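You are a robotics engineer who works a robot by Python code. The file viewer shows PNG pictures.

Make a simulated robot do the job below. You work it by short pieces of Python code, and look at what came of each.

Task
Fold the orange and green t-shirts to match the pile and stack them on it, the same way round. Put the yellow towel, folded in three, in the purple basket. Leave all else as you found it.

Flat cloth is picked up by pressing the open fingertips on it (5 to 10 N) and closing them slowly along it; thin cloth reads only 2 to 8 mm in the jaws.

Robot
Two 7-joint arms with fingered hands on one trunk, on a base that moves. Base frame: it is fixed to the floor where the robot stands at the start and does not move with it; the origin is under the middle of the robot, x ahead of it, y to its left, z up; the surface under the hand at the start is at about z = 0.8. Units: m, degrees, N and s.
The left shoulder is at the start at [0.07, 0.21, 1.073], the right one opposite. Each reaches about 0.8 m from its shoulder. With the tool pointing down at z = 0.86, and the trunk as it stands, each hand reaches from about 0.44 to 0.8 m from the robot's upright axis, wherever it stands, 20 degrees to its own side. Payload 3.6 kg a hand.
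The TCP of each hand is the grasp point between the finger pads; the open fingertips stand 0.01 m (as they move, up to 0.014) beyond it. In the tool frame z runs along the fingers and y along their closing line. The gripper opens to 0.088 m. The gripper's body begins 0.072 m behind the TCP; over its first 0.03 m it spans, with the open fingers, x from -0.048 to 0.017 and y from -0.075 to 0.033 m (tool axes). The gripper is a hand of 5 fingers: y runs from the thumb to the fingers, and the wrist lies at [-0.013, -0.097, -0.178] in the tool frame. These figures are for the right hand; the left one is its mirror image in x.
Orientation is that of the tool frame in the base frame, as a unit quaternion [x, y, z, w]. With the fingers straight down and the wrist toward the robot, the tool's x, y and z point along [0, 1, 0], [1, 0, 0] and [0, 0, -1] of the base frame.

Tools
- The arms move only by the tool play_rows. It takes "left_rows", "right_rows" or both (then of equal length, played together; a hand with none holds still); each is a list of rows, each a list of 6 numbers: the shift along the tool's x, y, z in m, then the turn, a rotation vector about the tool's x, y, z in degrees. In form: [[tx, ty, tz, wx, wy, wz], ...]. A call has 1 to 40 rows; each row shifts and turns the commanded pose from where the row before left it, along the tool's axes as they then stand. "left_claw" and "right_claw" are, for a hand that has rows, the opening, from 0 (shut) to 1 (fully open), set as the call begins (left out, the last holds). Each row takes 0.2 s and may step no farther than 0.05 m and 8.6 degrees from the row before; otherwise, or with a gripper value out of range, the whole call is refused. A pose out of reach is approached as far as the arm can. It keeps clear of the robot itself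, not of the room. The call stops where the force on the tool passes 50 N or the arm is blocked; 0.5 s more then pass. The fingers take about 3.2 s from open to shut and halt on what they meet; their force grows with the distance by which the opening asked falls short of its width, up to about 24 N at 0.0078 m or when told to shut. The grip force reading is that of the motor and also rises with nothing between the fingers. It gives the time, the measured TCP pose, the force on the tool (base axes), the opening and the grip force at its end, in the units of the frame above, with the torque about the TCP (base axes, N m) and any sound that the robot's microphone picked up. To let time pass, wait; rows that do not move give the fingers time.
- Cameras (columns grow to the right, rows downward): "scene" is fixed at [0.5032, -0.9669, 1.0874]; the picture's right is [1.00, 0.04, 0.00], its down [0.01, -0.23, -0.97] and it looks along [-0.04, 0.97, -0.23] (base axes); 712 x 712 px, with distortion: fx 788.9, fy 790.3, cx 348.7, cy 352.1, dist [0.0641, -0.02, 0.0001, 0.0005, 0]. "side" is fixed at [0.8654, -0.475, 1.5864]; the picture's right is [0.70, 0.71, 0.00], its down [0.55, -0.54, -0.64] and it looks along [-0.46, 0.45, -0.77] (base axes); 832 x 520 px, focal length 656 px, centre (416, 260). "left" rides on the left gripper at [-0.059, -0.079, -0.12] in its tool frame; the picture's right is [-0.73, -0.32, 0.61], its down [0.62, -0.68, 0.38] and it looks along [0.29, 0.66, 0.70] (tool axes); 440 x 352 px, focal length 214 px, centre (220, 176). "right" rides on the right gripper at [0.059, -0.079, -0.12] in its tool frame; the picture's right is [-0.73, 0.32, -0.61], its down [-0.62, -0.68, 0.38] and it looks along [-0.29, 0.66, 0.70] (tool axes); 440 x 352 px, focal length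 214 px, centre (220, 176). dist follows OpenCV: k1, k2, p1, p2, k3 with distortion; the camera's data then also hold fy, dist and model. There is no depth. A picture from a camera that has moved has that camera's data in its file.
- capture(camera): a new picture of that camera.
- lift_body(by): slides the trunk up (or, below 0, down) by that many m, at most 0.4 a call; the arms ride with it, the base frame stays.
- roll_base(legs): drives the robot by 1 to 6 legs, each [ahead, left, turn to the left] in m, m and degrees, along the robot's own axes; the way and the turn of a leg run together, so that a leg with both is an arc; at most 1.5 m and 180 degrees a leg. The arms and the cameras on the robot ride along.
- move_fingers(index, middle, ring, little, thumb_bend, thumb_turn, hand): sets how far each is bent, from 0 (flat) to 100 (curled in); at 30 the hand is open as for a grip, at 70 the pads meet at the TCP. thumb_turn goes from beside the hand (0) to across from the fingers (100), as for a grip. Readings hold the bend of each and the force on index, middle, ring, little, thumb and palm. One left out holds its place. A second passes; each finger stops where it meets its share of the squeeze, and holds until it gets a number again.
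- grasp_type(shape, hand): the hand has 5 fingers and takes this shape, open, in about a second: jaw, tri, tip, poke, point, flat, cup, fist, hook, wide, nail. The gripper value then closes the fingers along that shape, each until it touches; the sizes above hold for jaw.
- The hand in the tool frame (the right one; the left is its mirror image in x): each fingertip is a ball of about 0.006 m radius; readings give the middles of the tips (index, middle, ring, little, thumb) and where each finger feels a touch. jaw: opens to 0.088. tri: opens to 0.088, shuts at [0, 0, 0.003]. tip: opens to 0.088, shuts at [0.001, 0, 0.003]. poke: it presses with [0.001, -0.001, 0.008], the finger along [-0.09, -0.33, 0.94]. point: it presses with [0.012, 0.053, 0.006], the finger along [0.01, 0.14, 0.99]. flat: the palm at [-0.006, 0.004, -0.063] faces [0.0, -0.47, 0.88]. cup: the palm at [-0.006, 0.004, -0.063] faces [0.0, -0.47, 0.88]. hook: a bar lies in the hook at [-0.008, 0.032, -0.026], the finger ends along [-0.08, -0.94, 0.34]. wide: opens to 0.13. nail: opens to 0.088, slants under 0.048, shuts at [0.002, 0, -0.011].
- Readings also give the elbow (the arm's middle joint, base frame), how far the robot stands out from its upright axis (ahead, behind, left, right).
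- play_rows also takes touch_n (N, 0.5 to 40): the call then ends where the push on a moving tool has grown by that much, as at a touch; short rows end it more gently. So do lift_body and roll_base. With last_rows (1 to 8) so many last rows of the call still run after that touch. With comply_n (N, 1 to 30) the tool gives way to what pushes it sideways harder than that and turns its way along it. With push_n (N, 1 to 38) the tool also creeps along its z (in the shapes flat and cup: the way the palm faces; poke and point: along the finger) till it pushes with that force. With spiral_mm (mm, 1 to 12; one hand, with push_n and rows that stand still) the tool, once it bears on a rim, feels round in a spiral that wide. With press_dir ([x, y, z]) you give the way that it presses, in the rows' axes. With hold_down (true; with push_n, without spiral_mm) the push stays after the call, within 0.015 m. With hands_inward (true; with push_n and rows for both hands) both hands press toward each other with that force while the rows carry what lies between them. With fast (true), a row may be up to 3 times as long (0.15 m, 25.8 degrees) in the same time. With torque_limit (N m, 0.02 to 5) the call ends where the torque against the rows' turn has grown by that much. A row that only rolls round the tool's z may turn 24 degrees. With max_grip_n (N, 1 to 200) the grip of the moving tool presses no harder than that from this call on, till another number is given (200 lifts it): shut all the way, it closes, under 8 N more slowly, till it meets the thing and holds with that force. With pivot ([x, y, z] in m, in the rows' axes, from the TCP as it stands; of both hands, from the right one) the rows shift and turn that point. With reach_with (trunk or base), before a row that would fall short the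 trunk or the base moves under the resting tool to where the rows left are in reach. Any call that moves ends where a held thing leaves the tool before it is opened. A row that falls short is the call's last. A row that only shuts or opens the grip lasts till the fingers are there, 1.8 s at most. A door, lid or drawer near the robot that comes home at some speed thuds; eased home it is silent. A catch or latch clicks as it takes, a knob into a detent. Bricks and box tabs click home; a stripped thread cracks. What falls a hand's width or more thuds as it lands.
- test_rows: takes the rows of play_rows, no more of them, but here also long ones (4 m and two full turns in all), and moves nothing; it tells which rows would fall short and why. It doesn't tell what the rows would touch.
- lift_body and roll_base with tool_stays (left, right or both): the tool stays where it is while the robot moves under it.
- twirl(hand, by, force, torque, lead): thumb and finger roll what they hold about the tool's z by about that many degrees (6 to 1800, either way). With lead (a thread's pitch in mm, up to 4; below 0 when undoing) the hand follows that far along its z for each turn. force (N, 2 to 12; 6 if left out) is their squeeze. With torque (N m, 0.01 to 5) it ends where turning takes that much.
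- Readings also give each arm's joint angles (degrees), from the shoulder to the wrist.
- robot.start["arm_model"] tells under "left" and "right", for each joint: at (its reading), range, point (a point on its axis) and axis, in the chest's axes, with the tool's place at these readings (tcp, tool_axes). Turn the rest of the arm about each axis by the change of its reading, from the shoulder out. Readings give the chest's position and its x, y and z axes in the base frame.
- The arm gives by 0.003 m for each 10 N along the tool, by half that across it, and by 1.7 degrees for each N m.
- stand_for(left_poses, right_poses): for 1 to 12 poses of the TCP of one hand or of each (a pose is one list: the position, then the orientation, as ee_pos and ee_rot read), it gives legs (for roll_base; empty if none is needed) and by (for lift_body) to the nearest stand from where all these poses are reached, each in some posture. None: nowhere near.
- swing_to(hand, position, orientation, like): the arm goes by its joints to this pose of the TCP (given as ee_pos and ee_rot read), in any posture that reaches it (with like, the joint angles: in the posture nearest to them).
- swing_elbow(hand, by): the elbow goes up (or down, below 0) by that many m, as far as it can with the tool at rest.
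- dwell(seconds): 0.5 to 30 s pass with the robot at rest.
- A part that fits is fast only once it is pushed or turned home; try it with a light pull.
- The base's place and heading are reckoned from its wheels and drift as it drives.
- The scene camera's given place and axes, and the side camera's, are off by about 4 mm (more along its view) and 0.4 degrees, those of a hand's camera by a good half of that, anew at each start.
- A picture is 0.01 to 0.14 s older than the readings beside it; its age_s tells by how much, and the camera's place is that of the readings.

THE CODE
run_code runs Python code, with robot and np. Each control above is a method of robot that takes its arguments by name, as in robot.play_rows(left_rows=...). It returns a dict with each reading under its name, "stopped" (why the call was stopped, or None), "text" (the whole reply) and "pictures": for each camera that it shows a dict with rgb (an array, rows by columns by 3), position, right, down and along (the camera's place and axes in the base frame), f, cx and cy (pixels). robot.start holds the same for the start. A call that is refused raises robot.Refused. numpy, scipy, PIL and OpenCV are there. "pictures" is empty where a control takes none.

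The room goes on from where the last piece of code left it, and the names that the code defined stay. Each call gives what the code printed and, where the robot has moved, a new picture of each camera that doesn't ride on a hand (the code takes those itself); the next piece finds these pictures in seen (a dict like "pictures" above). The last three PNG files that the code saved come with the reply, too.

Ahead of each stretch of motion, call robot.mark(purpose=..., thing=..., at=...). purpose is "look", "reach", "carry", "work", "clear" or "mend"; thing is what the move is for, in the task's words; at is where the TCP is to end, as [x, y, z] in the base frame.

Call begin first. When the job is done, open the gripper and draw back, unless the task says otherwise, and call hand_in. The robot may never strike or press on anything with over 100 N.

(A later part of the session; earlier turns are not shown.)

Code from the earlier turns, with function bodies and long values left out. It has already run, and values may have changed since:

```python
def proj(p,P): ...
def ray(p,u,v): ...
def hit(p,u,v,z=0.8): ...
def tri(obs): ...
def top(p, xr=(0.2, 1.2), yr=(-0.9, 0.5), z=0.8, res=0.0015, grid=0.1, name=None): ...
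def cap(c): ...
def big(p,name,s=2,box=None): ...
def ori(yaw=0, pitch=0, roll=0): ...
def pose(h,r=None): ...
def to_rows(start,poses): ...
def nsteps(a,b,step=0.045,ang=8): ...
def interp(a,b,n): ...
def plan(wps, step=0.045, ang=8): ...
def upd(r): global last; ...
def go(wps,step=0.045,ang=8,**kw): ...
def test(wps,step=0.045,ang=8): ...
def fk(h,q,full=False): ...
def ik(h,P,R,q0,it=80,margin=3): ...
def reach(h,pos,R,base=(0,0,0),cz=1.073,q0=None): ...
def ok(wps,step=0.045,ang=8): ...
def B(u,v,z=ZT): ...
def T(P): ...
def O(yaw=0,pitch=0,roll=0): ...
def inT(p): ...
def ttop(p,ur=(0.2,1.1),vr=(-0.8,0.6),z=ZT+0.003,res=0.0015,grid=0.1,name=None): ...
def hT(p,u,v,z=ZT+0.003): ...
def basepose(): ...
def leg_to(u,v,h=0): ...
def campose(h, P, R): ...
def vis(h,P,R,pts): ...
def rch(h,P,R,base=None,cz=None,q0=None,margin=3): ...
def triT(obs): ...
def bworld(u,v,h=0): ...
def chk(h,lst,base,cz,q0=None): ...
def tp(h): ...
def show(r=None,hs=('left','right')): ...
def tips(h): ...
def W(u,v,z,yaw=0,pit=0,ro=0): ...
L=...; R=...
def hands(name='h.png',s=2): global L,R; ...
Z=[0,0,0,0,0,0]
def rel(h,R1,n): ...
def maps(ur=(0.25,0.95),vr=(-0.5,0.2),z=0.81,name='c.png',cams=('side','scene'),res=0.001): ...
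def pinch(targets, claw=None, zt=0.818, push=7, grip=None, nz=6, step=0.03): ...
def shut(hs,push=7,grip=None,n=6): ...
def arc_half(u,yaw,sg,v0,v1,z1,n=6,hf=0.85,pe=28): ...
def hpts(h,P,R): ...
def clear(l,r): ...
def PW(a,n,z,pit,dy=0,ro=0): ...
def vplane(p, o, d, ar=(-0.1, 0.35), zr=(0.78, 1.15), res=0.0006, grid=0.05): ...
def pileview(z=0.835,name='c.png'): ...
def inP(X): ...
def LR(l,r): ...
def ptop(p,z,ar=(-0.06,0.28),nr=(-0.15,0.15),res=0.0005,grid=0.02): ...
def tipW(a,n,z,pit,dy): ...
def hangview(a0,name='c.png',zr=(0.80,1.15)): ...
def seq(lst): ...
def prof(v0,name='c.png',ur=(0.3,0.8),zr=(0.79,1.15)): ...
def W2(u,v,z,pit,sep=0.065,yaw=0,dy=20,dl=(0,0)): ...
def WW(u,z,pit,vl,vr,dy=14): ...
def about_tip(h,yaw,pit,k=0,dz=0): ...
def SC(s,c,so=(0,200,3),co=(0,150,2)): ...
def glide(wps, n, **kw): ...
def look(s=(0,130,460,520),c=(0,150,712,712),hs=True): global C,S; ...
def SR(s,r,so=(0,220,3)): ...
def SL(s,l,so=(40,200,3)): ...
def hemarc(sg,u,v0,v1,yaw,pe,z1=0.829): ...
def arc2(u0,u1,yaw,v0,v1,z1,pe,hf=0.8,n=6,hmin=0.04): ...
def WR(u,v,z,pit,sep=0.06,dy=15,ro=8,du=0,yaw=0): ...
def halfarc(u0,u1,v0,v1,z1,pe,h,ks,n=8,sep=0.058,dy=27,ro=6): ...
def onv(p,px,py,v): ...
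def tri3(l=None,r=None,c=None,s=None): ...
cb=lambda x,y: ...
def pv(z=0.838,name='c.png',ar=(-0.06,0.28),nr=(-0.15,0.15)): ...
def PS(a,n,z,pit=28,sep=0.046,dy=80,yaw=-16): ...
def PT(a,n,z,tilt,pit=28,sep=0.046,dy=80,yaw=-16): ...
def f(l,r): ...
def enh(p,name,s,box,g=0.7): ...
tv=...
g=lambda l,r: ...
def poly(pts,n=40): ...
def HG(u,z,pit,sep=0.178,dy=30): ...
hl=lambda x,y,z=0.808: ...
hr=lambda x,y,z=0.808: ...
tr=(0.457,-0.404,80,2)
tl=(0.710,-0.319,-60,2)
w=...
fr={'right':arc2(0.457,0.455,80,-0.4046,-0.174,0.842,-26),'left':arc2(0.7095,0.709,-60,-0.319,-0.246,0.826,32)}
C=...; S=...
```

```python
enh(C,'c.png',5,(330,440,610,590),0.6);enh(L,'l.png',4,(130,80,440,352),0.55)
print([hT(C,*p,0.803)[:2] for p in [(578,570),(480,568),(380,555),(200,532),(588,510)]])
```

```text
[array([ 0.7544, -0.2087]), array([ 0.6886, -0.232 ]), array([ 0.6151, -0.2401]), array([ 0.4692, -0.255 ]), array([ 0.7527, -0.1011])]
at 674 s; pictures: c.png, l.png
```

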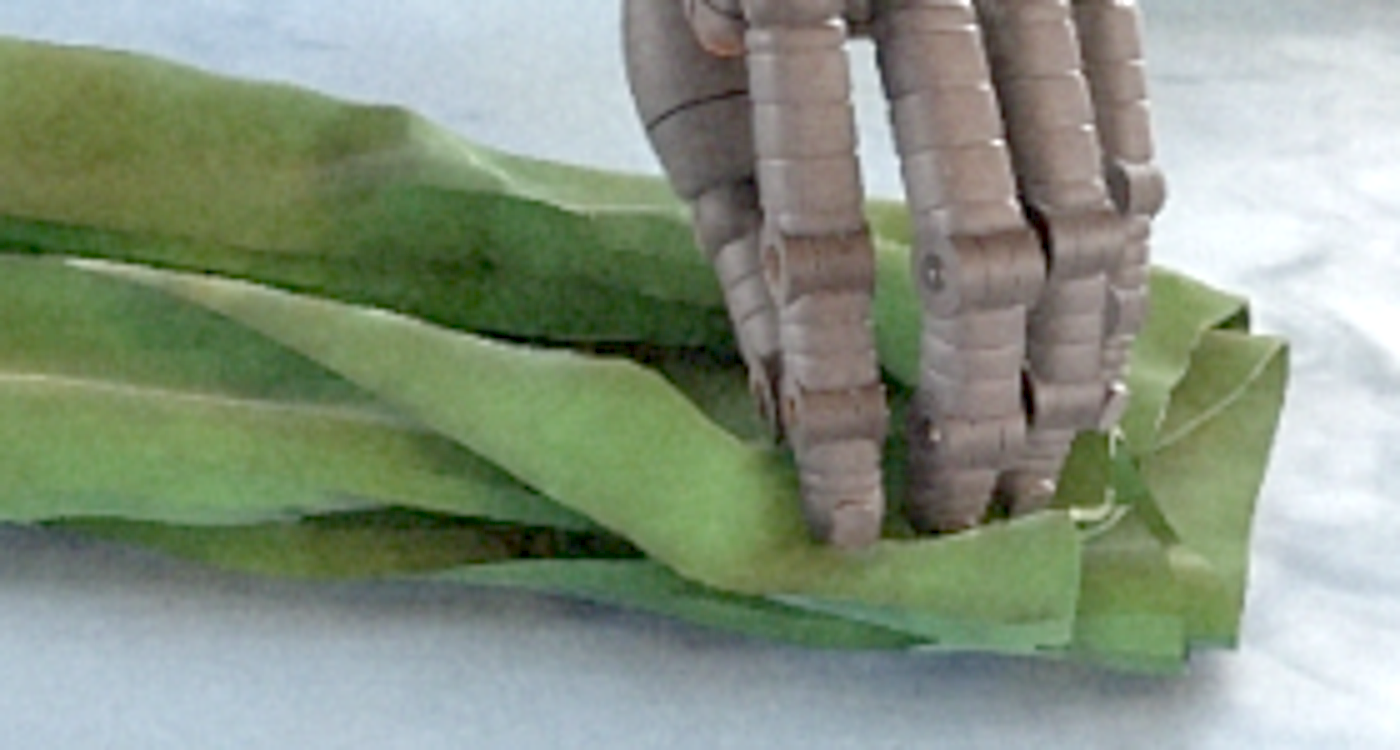

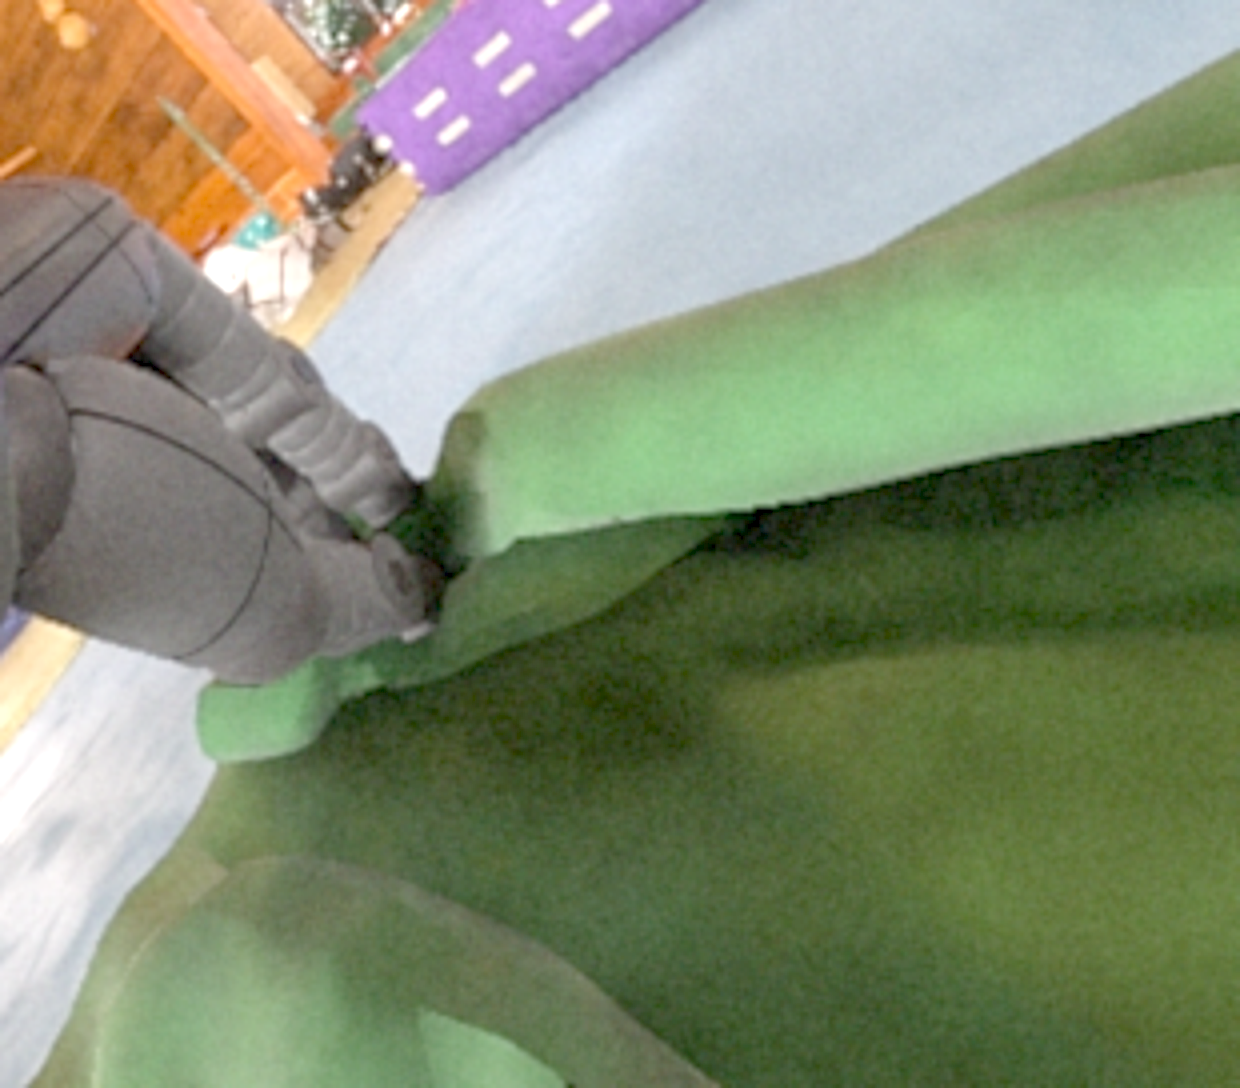

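```python
w={'left':[W(0.71,-0.262,0.862,-60,24),W(0.712,-0.30,0.858,-60,14),W(0.712,-0.322,0.838,-60,10)]}
if ok(w,0.02):
    robot.mark(purpose='mend',thing='green t-shirt',at=list(B(0.712,-0.322,0.838)))
    go(w,0.02)
    hands();C=cap('scene');enh(C,'c.png',4,(300,440,620,640),0.6)
```

```text
t 677.1 stopped None base [ 0.116 -0.199  0.15 ] cz 1.2449
  left [ 0.7125 -0.3224  0.8374] F [-1.  -0.4 -0.6] open 0.0 g 11.7 ff [0.0, 0.1, 0.0, 0.0, 0.0, 0.0] q [62, -1, -90, 43, 90, -25, -26]
at 677 s; pictures: scene, side, h.png, c.png
```

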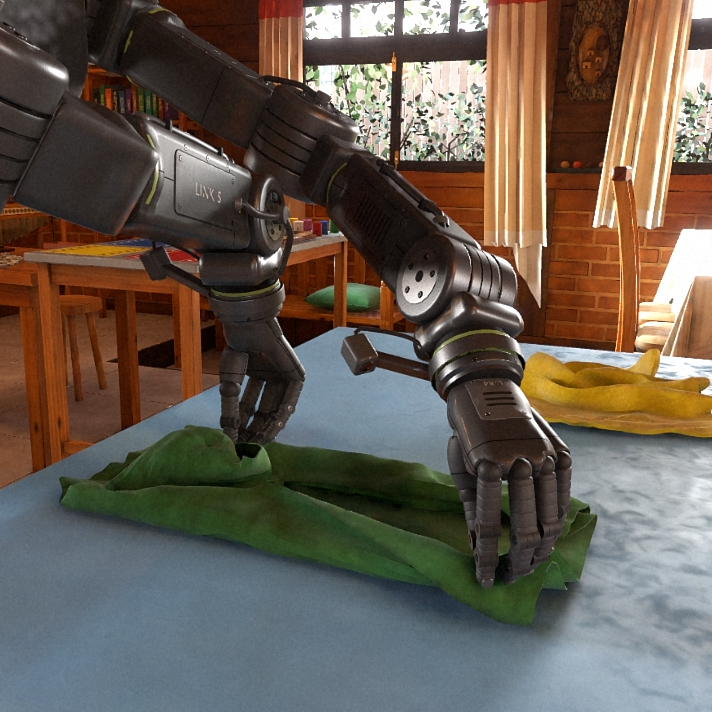

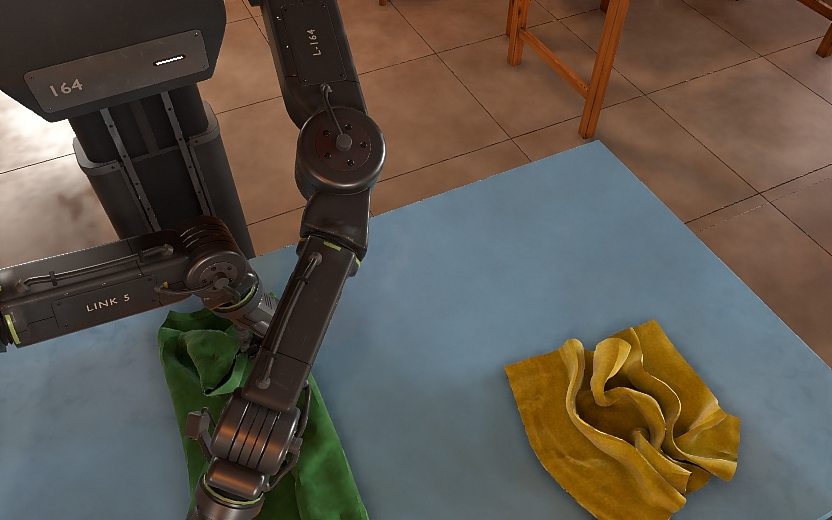

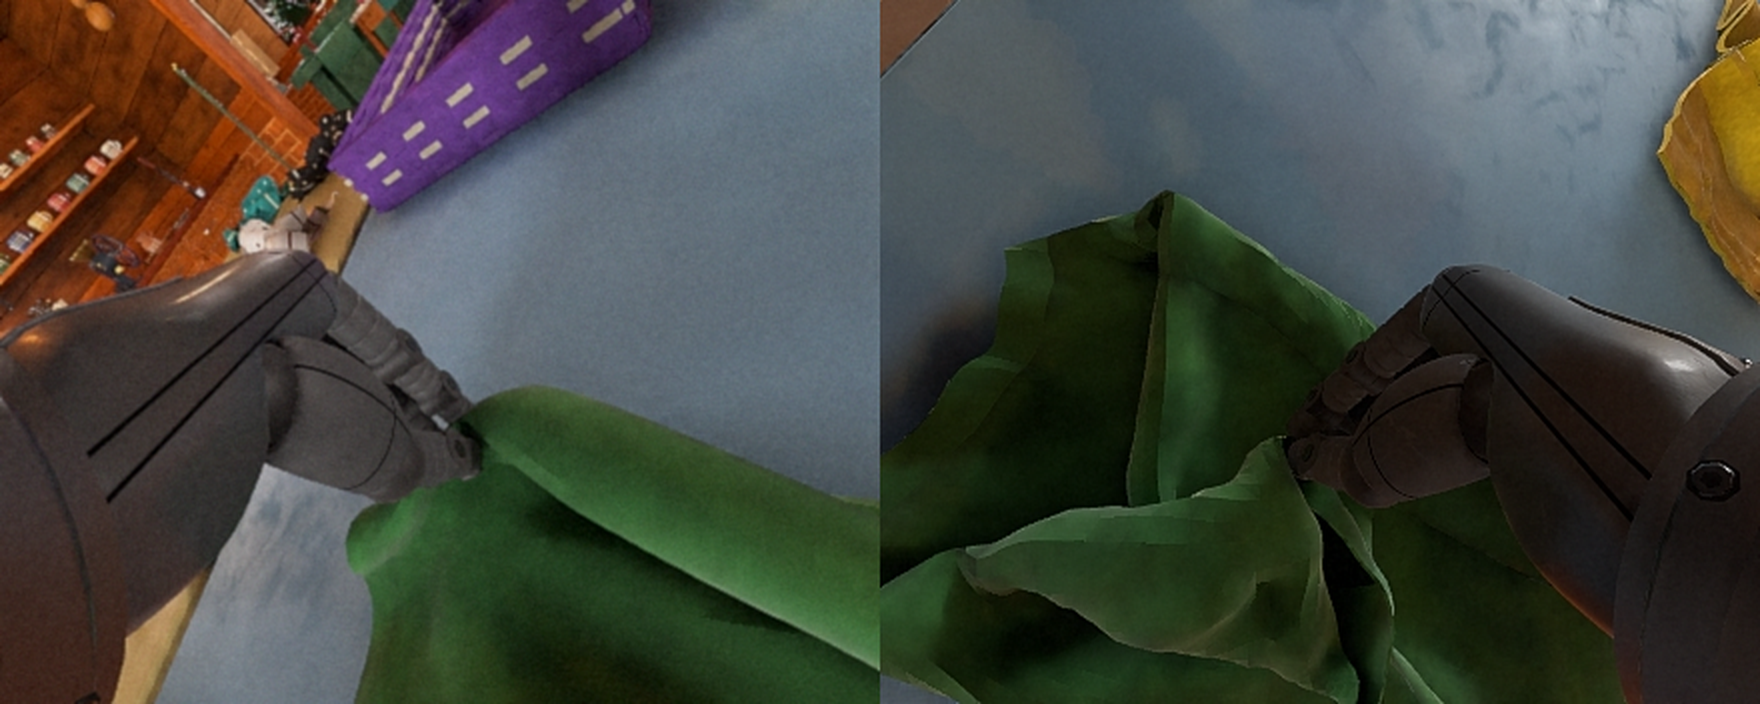

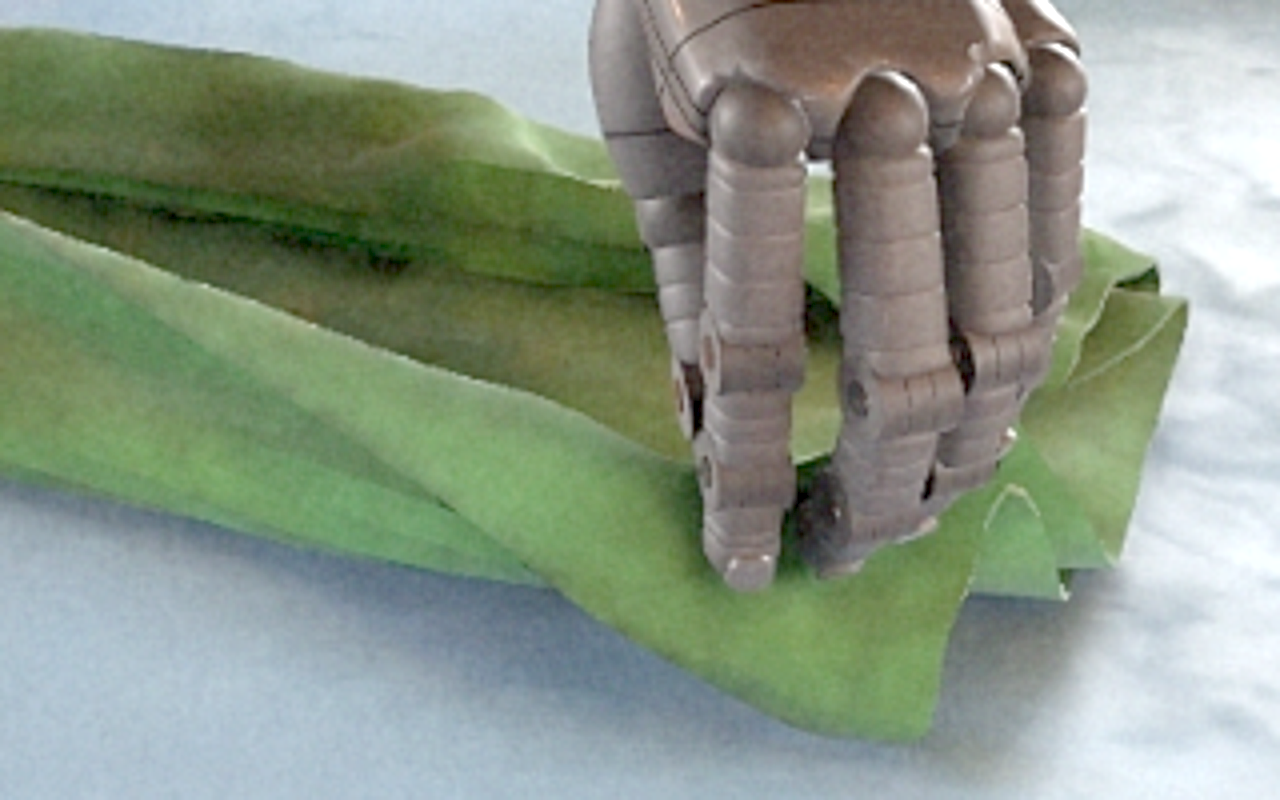

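```python
w={'left':[W(0.712,-0.328,0.817,-60,3)],'right':[W(0.456,-0.19,0.84,80,-26)]}
go(w,0.01)
glide({'left':W(0.712,-0.338,0.818,-60,2)},4,left_claw=0.26)
go({'left':[W(0.705,-0.335,0.85,-62,0)]},0.02)
hands();S=cap('side');C=cap('scene');enh(C,'c.png',4,(300,440,620,680),0.6);tv((0.55,0.8),(-0.42,-0.2),0.808,0.0004,[L,C],grid=0.02,name='m.png')
```

```text
t 679.4 stopped None base [ 0.116 -0.199  0.15 ] cz 1.2449
  left [ 0.7123 -0.3278  0.8171] F [-0.1 -1.   0. ] open 0.0 g 11.9 ff [0.0, 0.1, 0.1, 0.0, 0.1, 0.0] q [62, -13, -86, 22, 95, -33, -39]
  right [ 0.4566 -0.1893  0.8402] F [-0.1  0.4  1.1] open 0.0 g 11.7 ff [0.0, 0.0, 0.1, 0.1, 0.0, 0.0] q [65, 20, -102, 107, 59, -68, 14]
t 681.4 stopped None base [ 0.116 -0.199  0.15 ] cz 1.2442
  left [ 0.7106 -0.3375  0.8189] F [-0.5  0.2 -0.5] open 0.0229 g 0.1 ff [0.1, 0.0, 0.1, 0.0, 0.0, 0.1] q [64, -20, -98, 11, 115, -33, -48]
t 682.4 stopped None base [ 0.116 -0.199  0.15 ] cz 1.2445
  left [ 0.7061 -0.336   0.8495] F [-0.3 -0.7  0.3] open 0.0229 g 0.1 ff [0.0, 0.1, 0.0, 0.0, 0.0, 0.0] q [69, -10, -99, 32, 100, -35, -28]
at 682 s; pictures: scene, side, h.png, c.png, m.png
```

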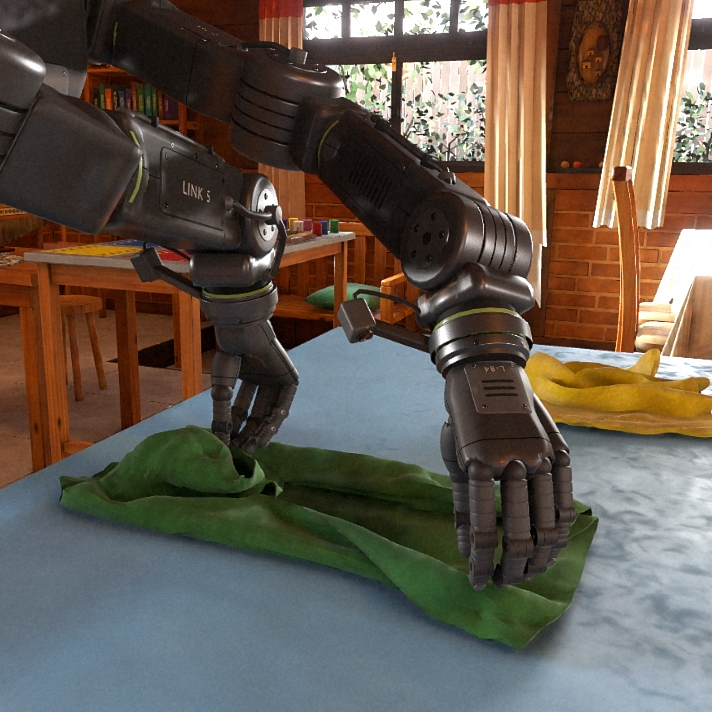

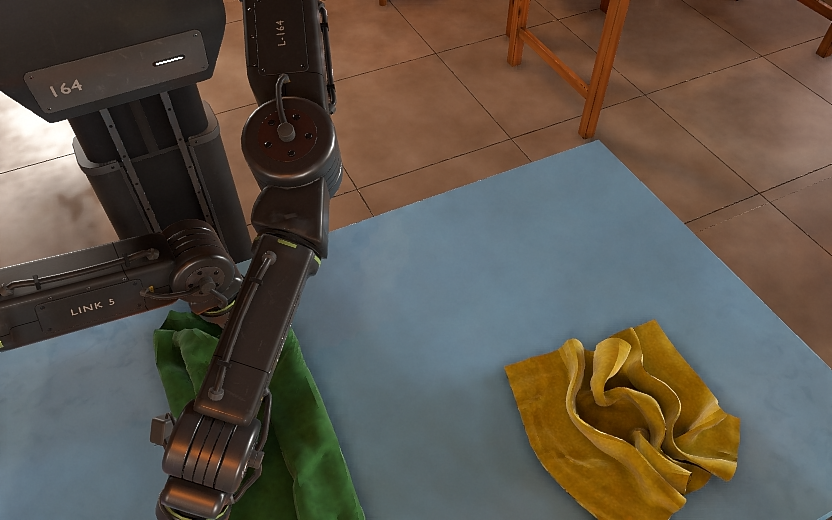

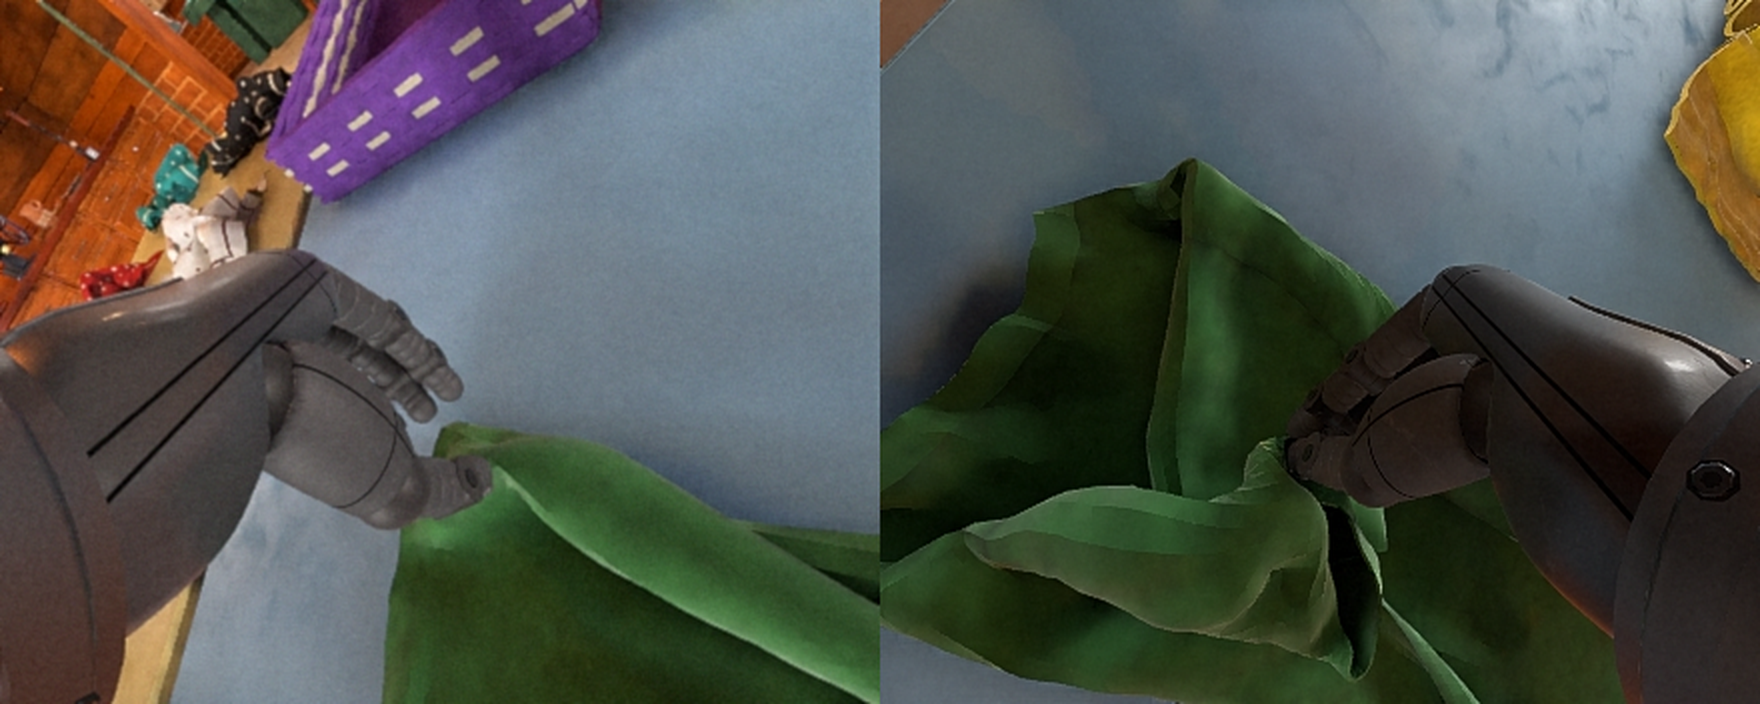

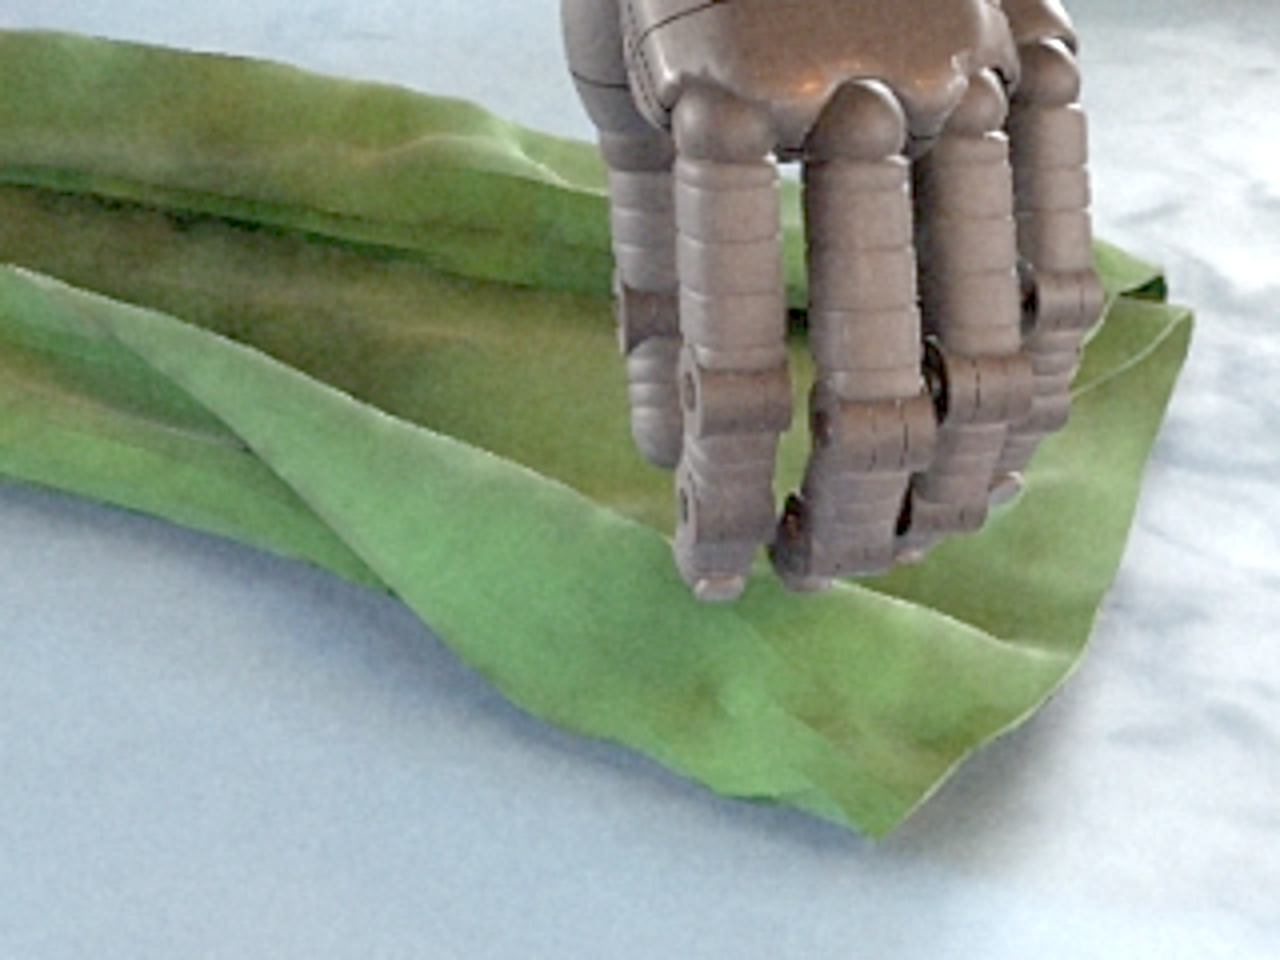

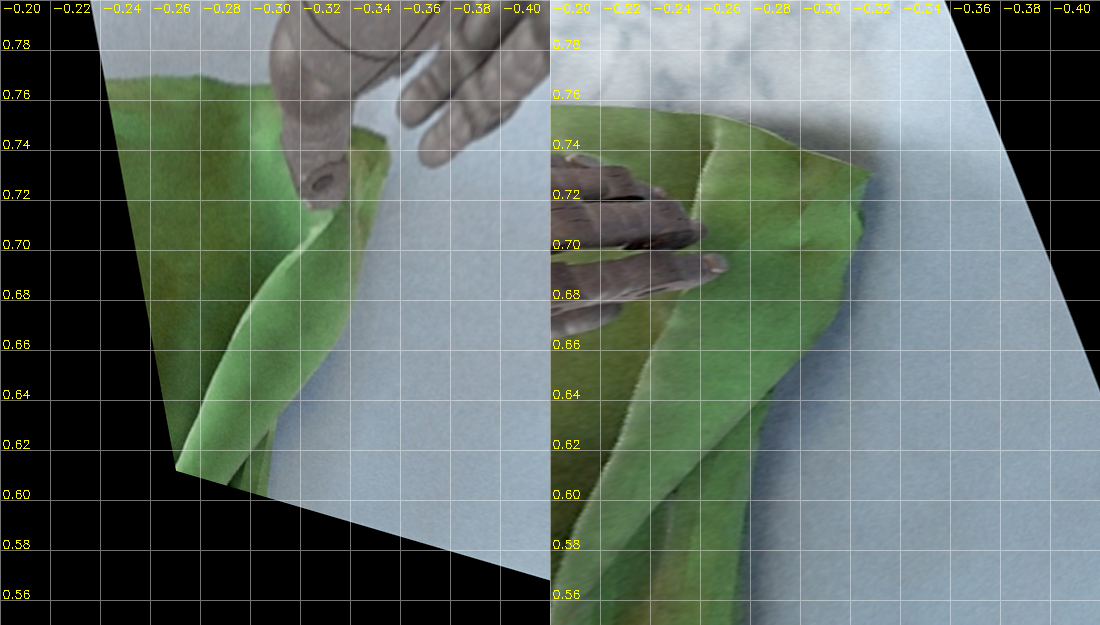

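```python
w={'left':[W(0.697,-0.339,0.835,-62,0),W(0.697,-0.339,0.815,-62,0)]}
if ok({'left':w['left']+[W(0.697,-0.339,0.808,-62,0)]},0.02):
    go(w,0.02,left_claw=0.3)
    upd(robot.play_rows(left_rows=[Z]*4,push_n=7));show(hs=('left',))
    hands('h0.png')
    shut(['left'],grip=12,n=5)
    hands();C=cap('scene');enh(C,'c.png',4,(300,440,620,680),0.6)
```

```text
t 683.6 stopped None base [ 0.116 -0.199  0.15 ] cz 1.2445
  left [ 0.6976 -0.3387  0.8146] F [-1.  -0.4  1.2] open 0.0262 g 0.0 ff [0.0, 0.0, 0.1, 0.0, 0.0, 0.0] q [63, -16, -95, 19, 102, -35, -39]
t 684.8 stopped None base [ 0.116 -0.199  0.15 ] cz 1.2446
  left [ 0.6971 -0.3388  0.8125] F [-1.8  0.4  5.5] open 0.0262 g 0.1 ff [0.1, 0.0, 0.1, 0.0, 0.1, 0.0] q [63, -19, -93, 14, 104, -35, -43]
t 687.6 stopped None base [ 0.116 -0.199  0.15 ] cz 1.2443
  left [ 0.6971 -0.339   0.8127] F [-1.7  0.7  6.9] open 0.0 g 11.5 ff [0.1, 0.1, 0.0, 0.1, 0.0, 0.1] q [63, -20, -93, 12, 106, -36, -45]
at 688 s; pictures: scene, side, h0.png, h.png, c.png
```

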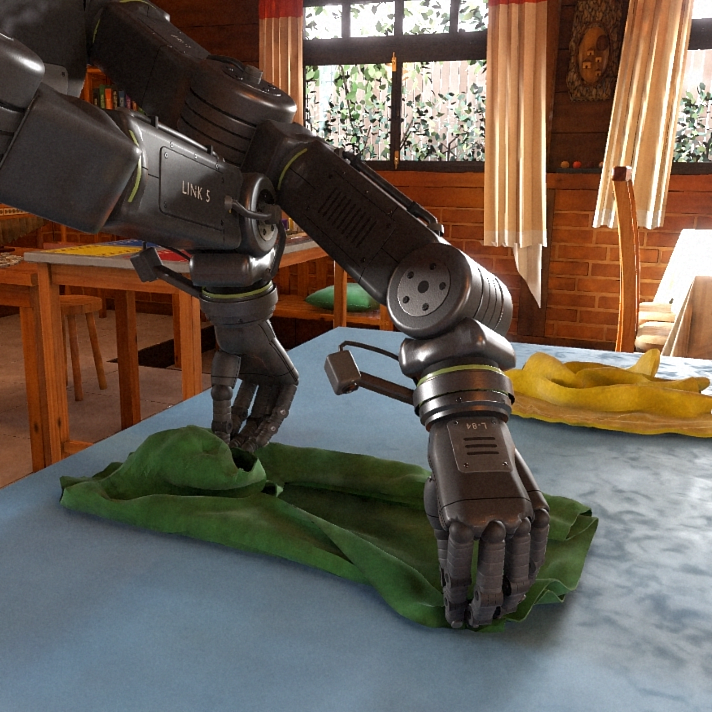

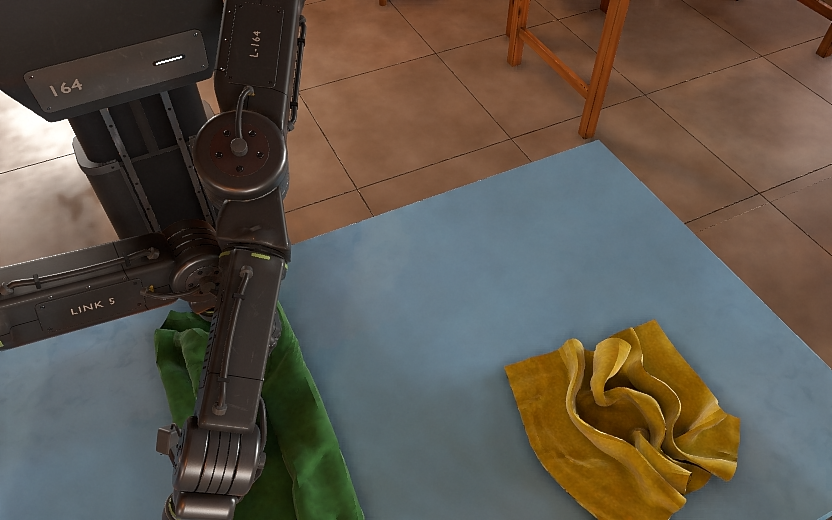

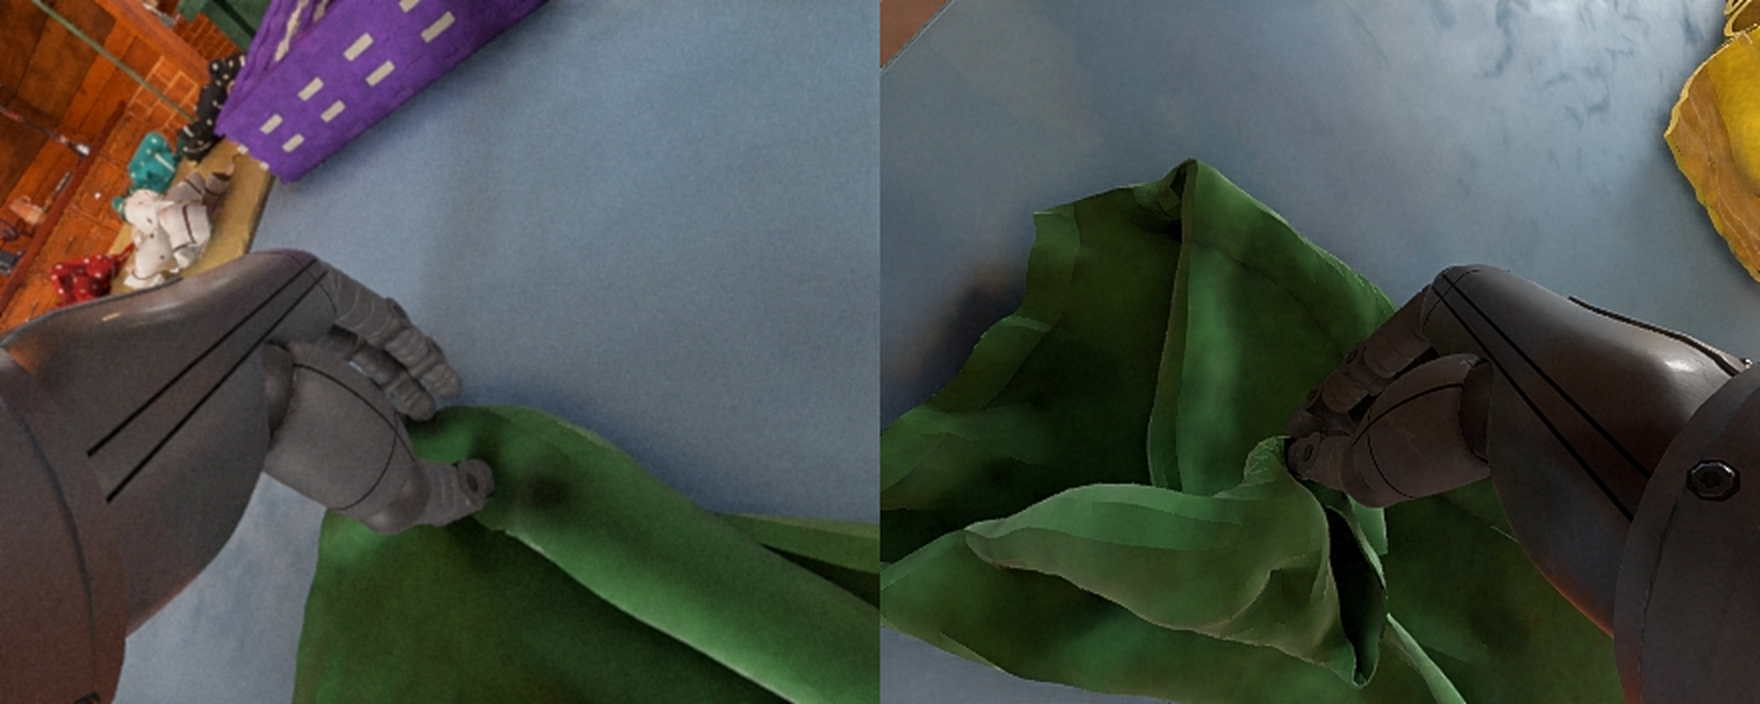

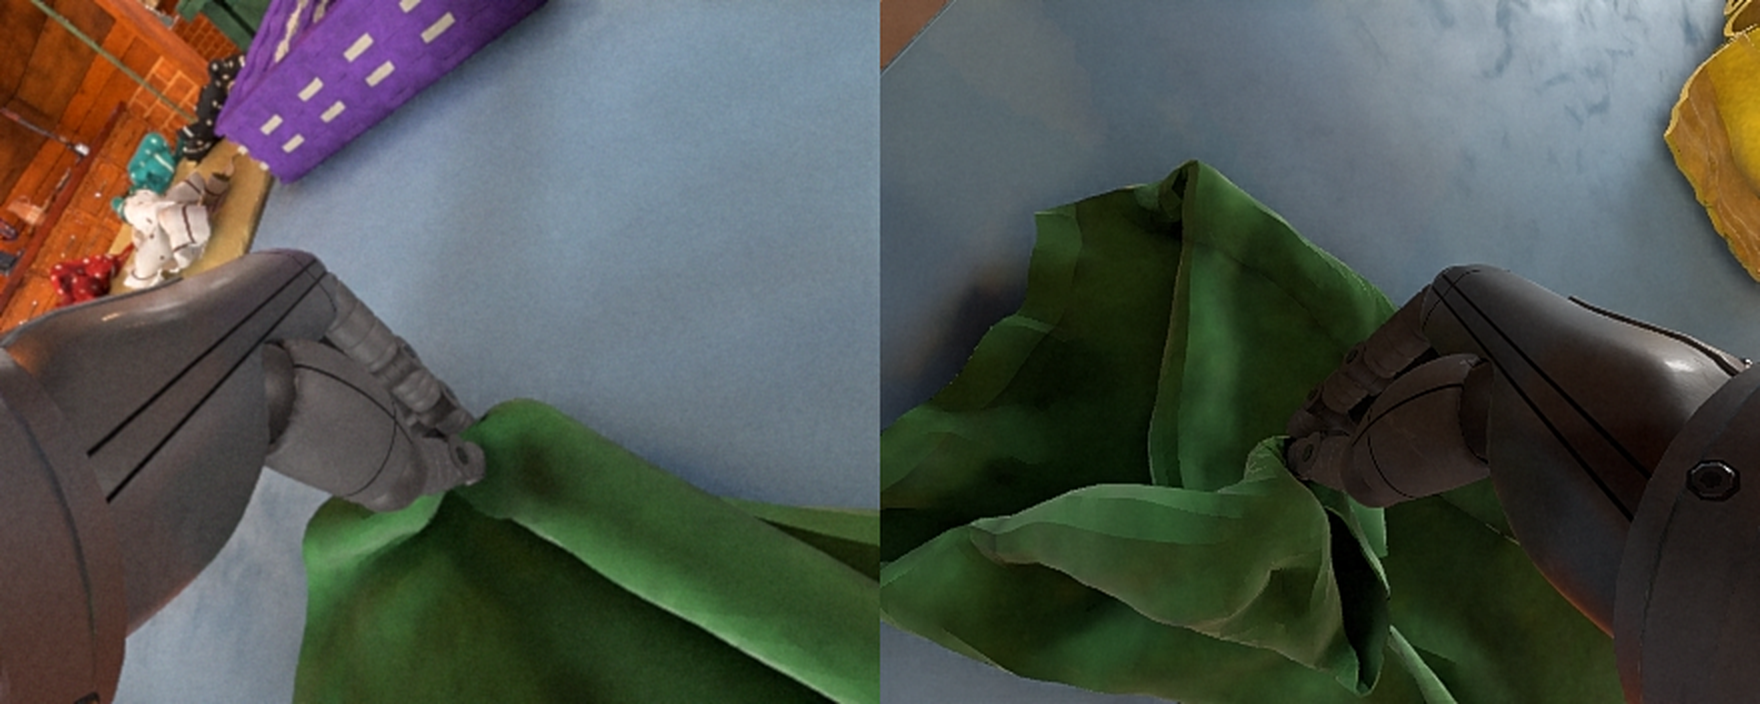

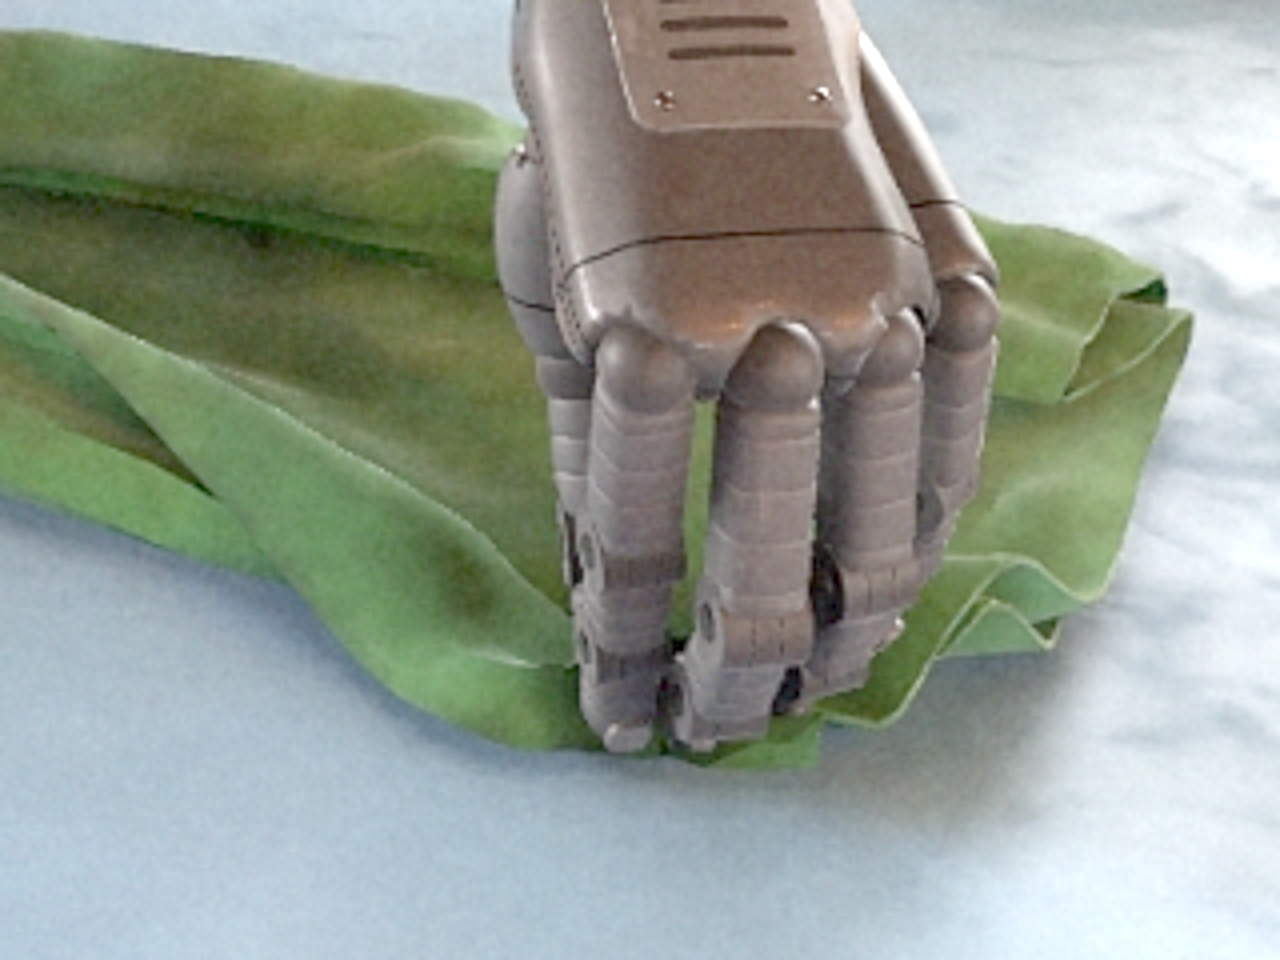

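```python
w={'left':[W(0.70,-0.335,0.84,-62,8),W(0.705,-0.31,0.866,-62,20),W(0.71,-0.275,0.868,-62,32)]}
if ok(w,0.02):
    robot.mark(purpose='work',thing='green t-shirt',at=list(B(0.712,-0.24,0.83)))
    go(w,0.02)
    hands();C=cap('scene');enh(C,'c.png',4,(300,420,620,640),0.6)
```

```text
t 689.4 stopped None base [ 0.116 -0.199  0.15 ] cz 1.244
  left [ 0.7089 -0.2732  0.8658] F [ 0.1 -2.5  0. ] open 0.0 g 11.5 ff [0.0, 0.1, 0.0, 0.0, 0.0, 0.1] q [47, 14, -67, 62, 110, -20, -66]
at 690 s; pictures: scene, side, h.png, c.png
```

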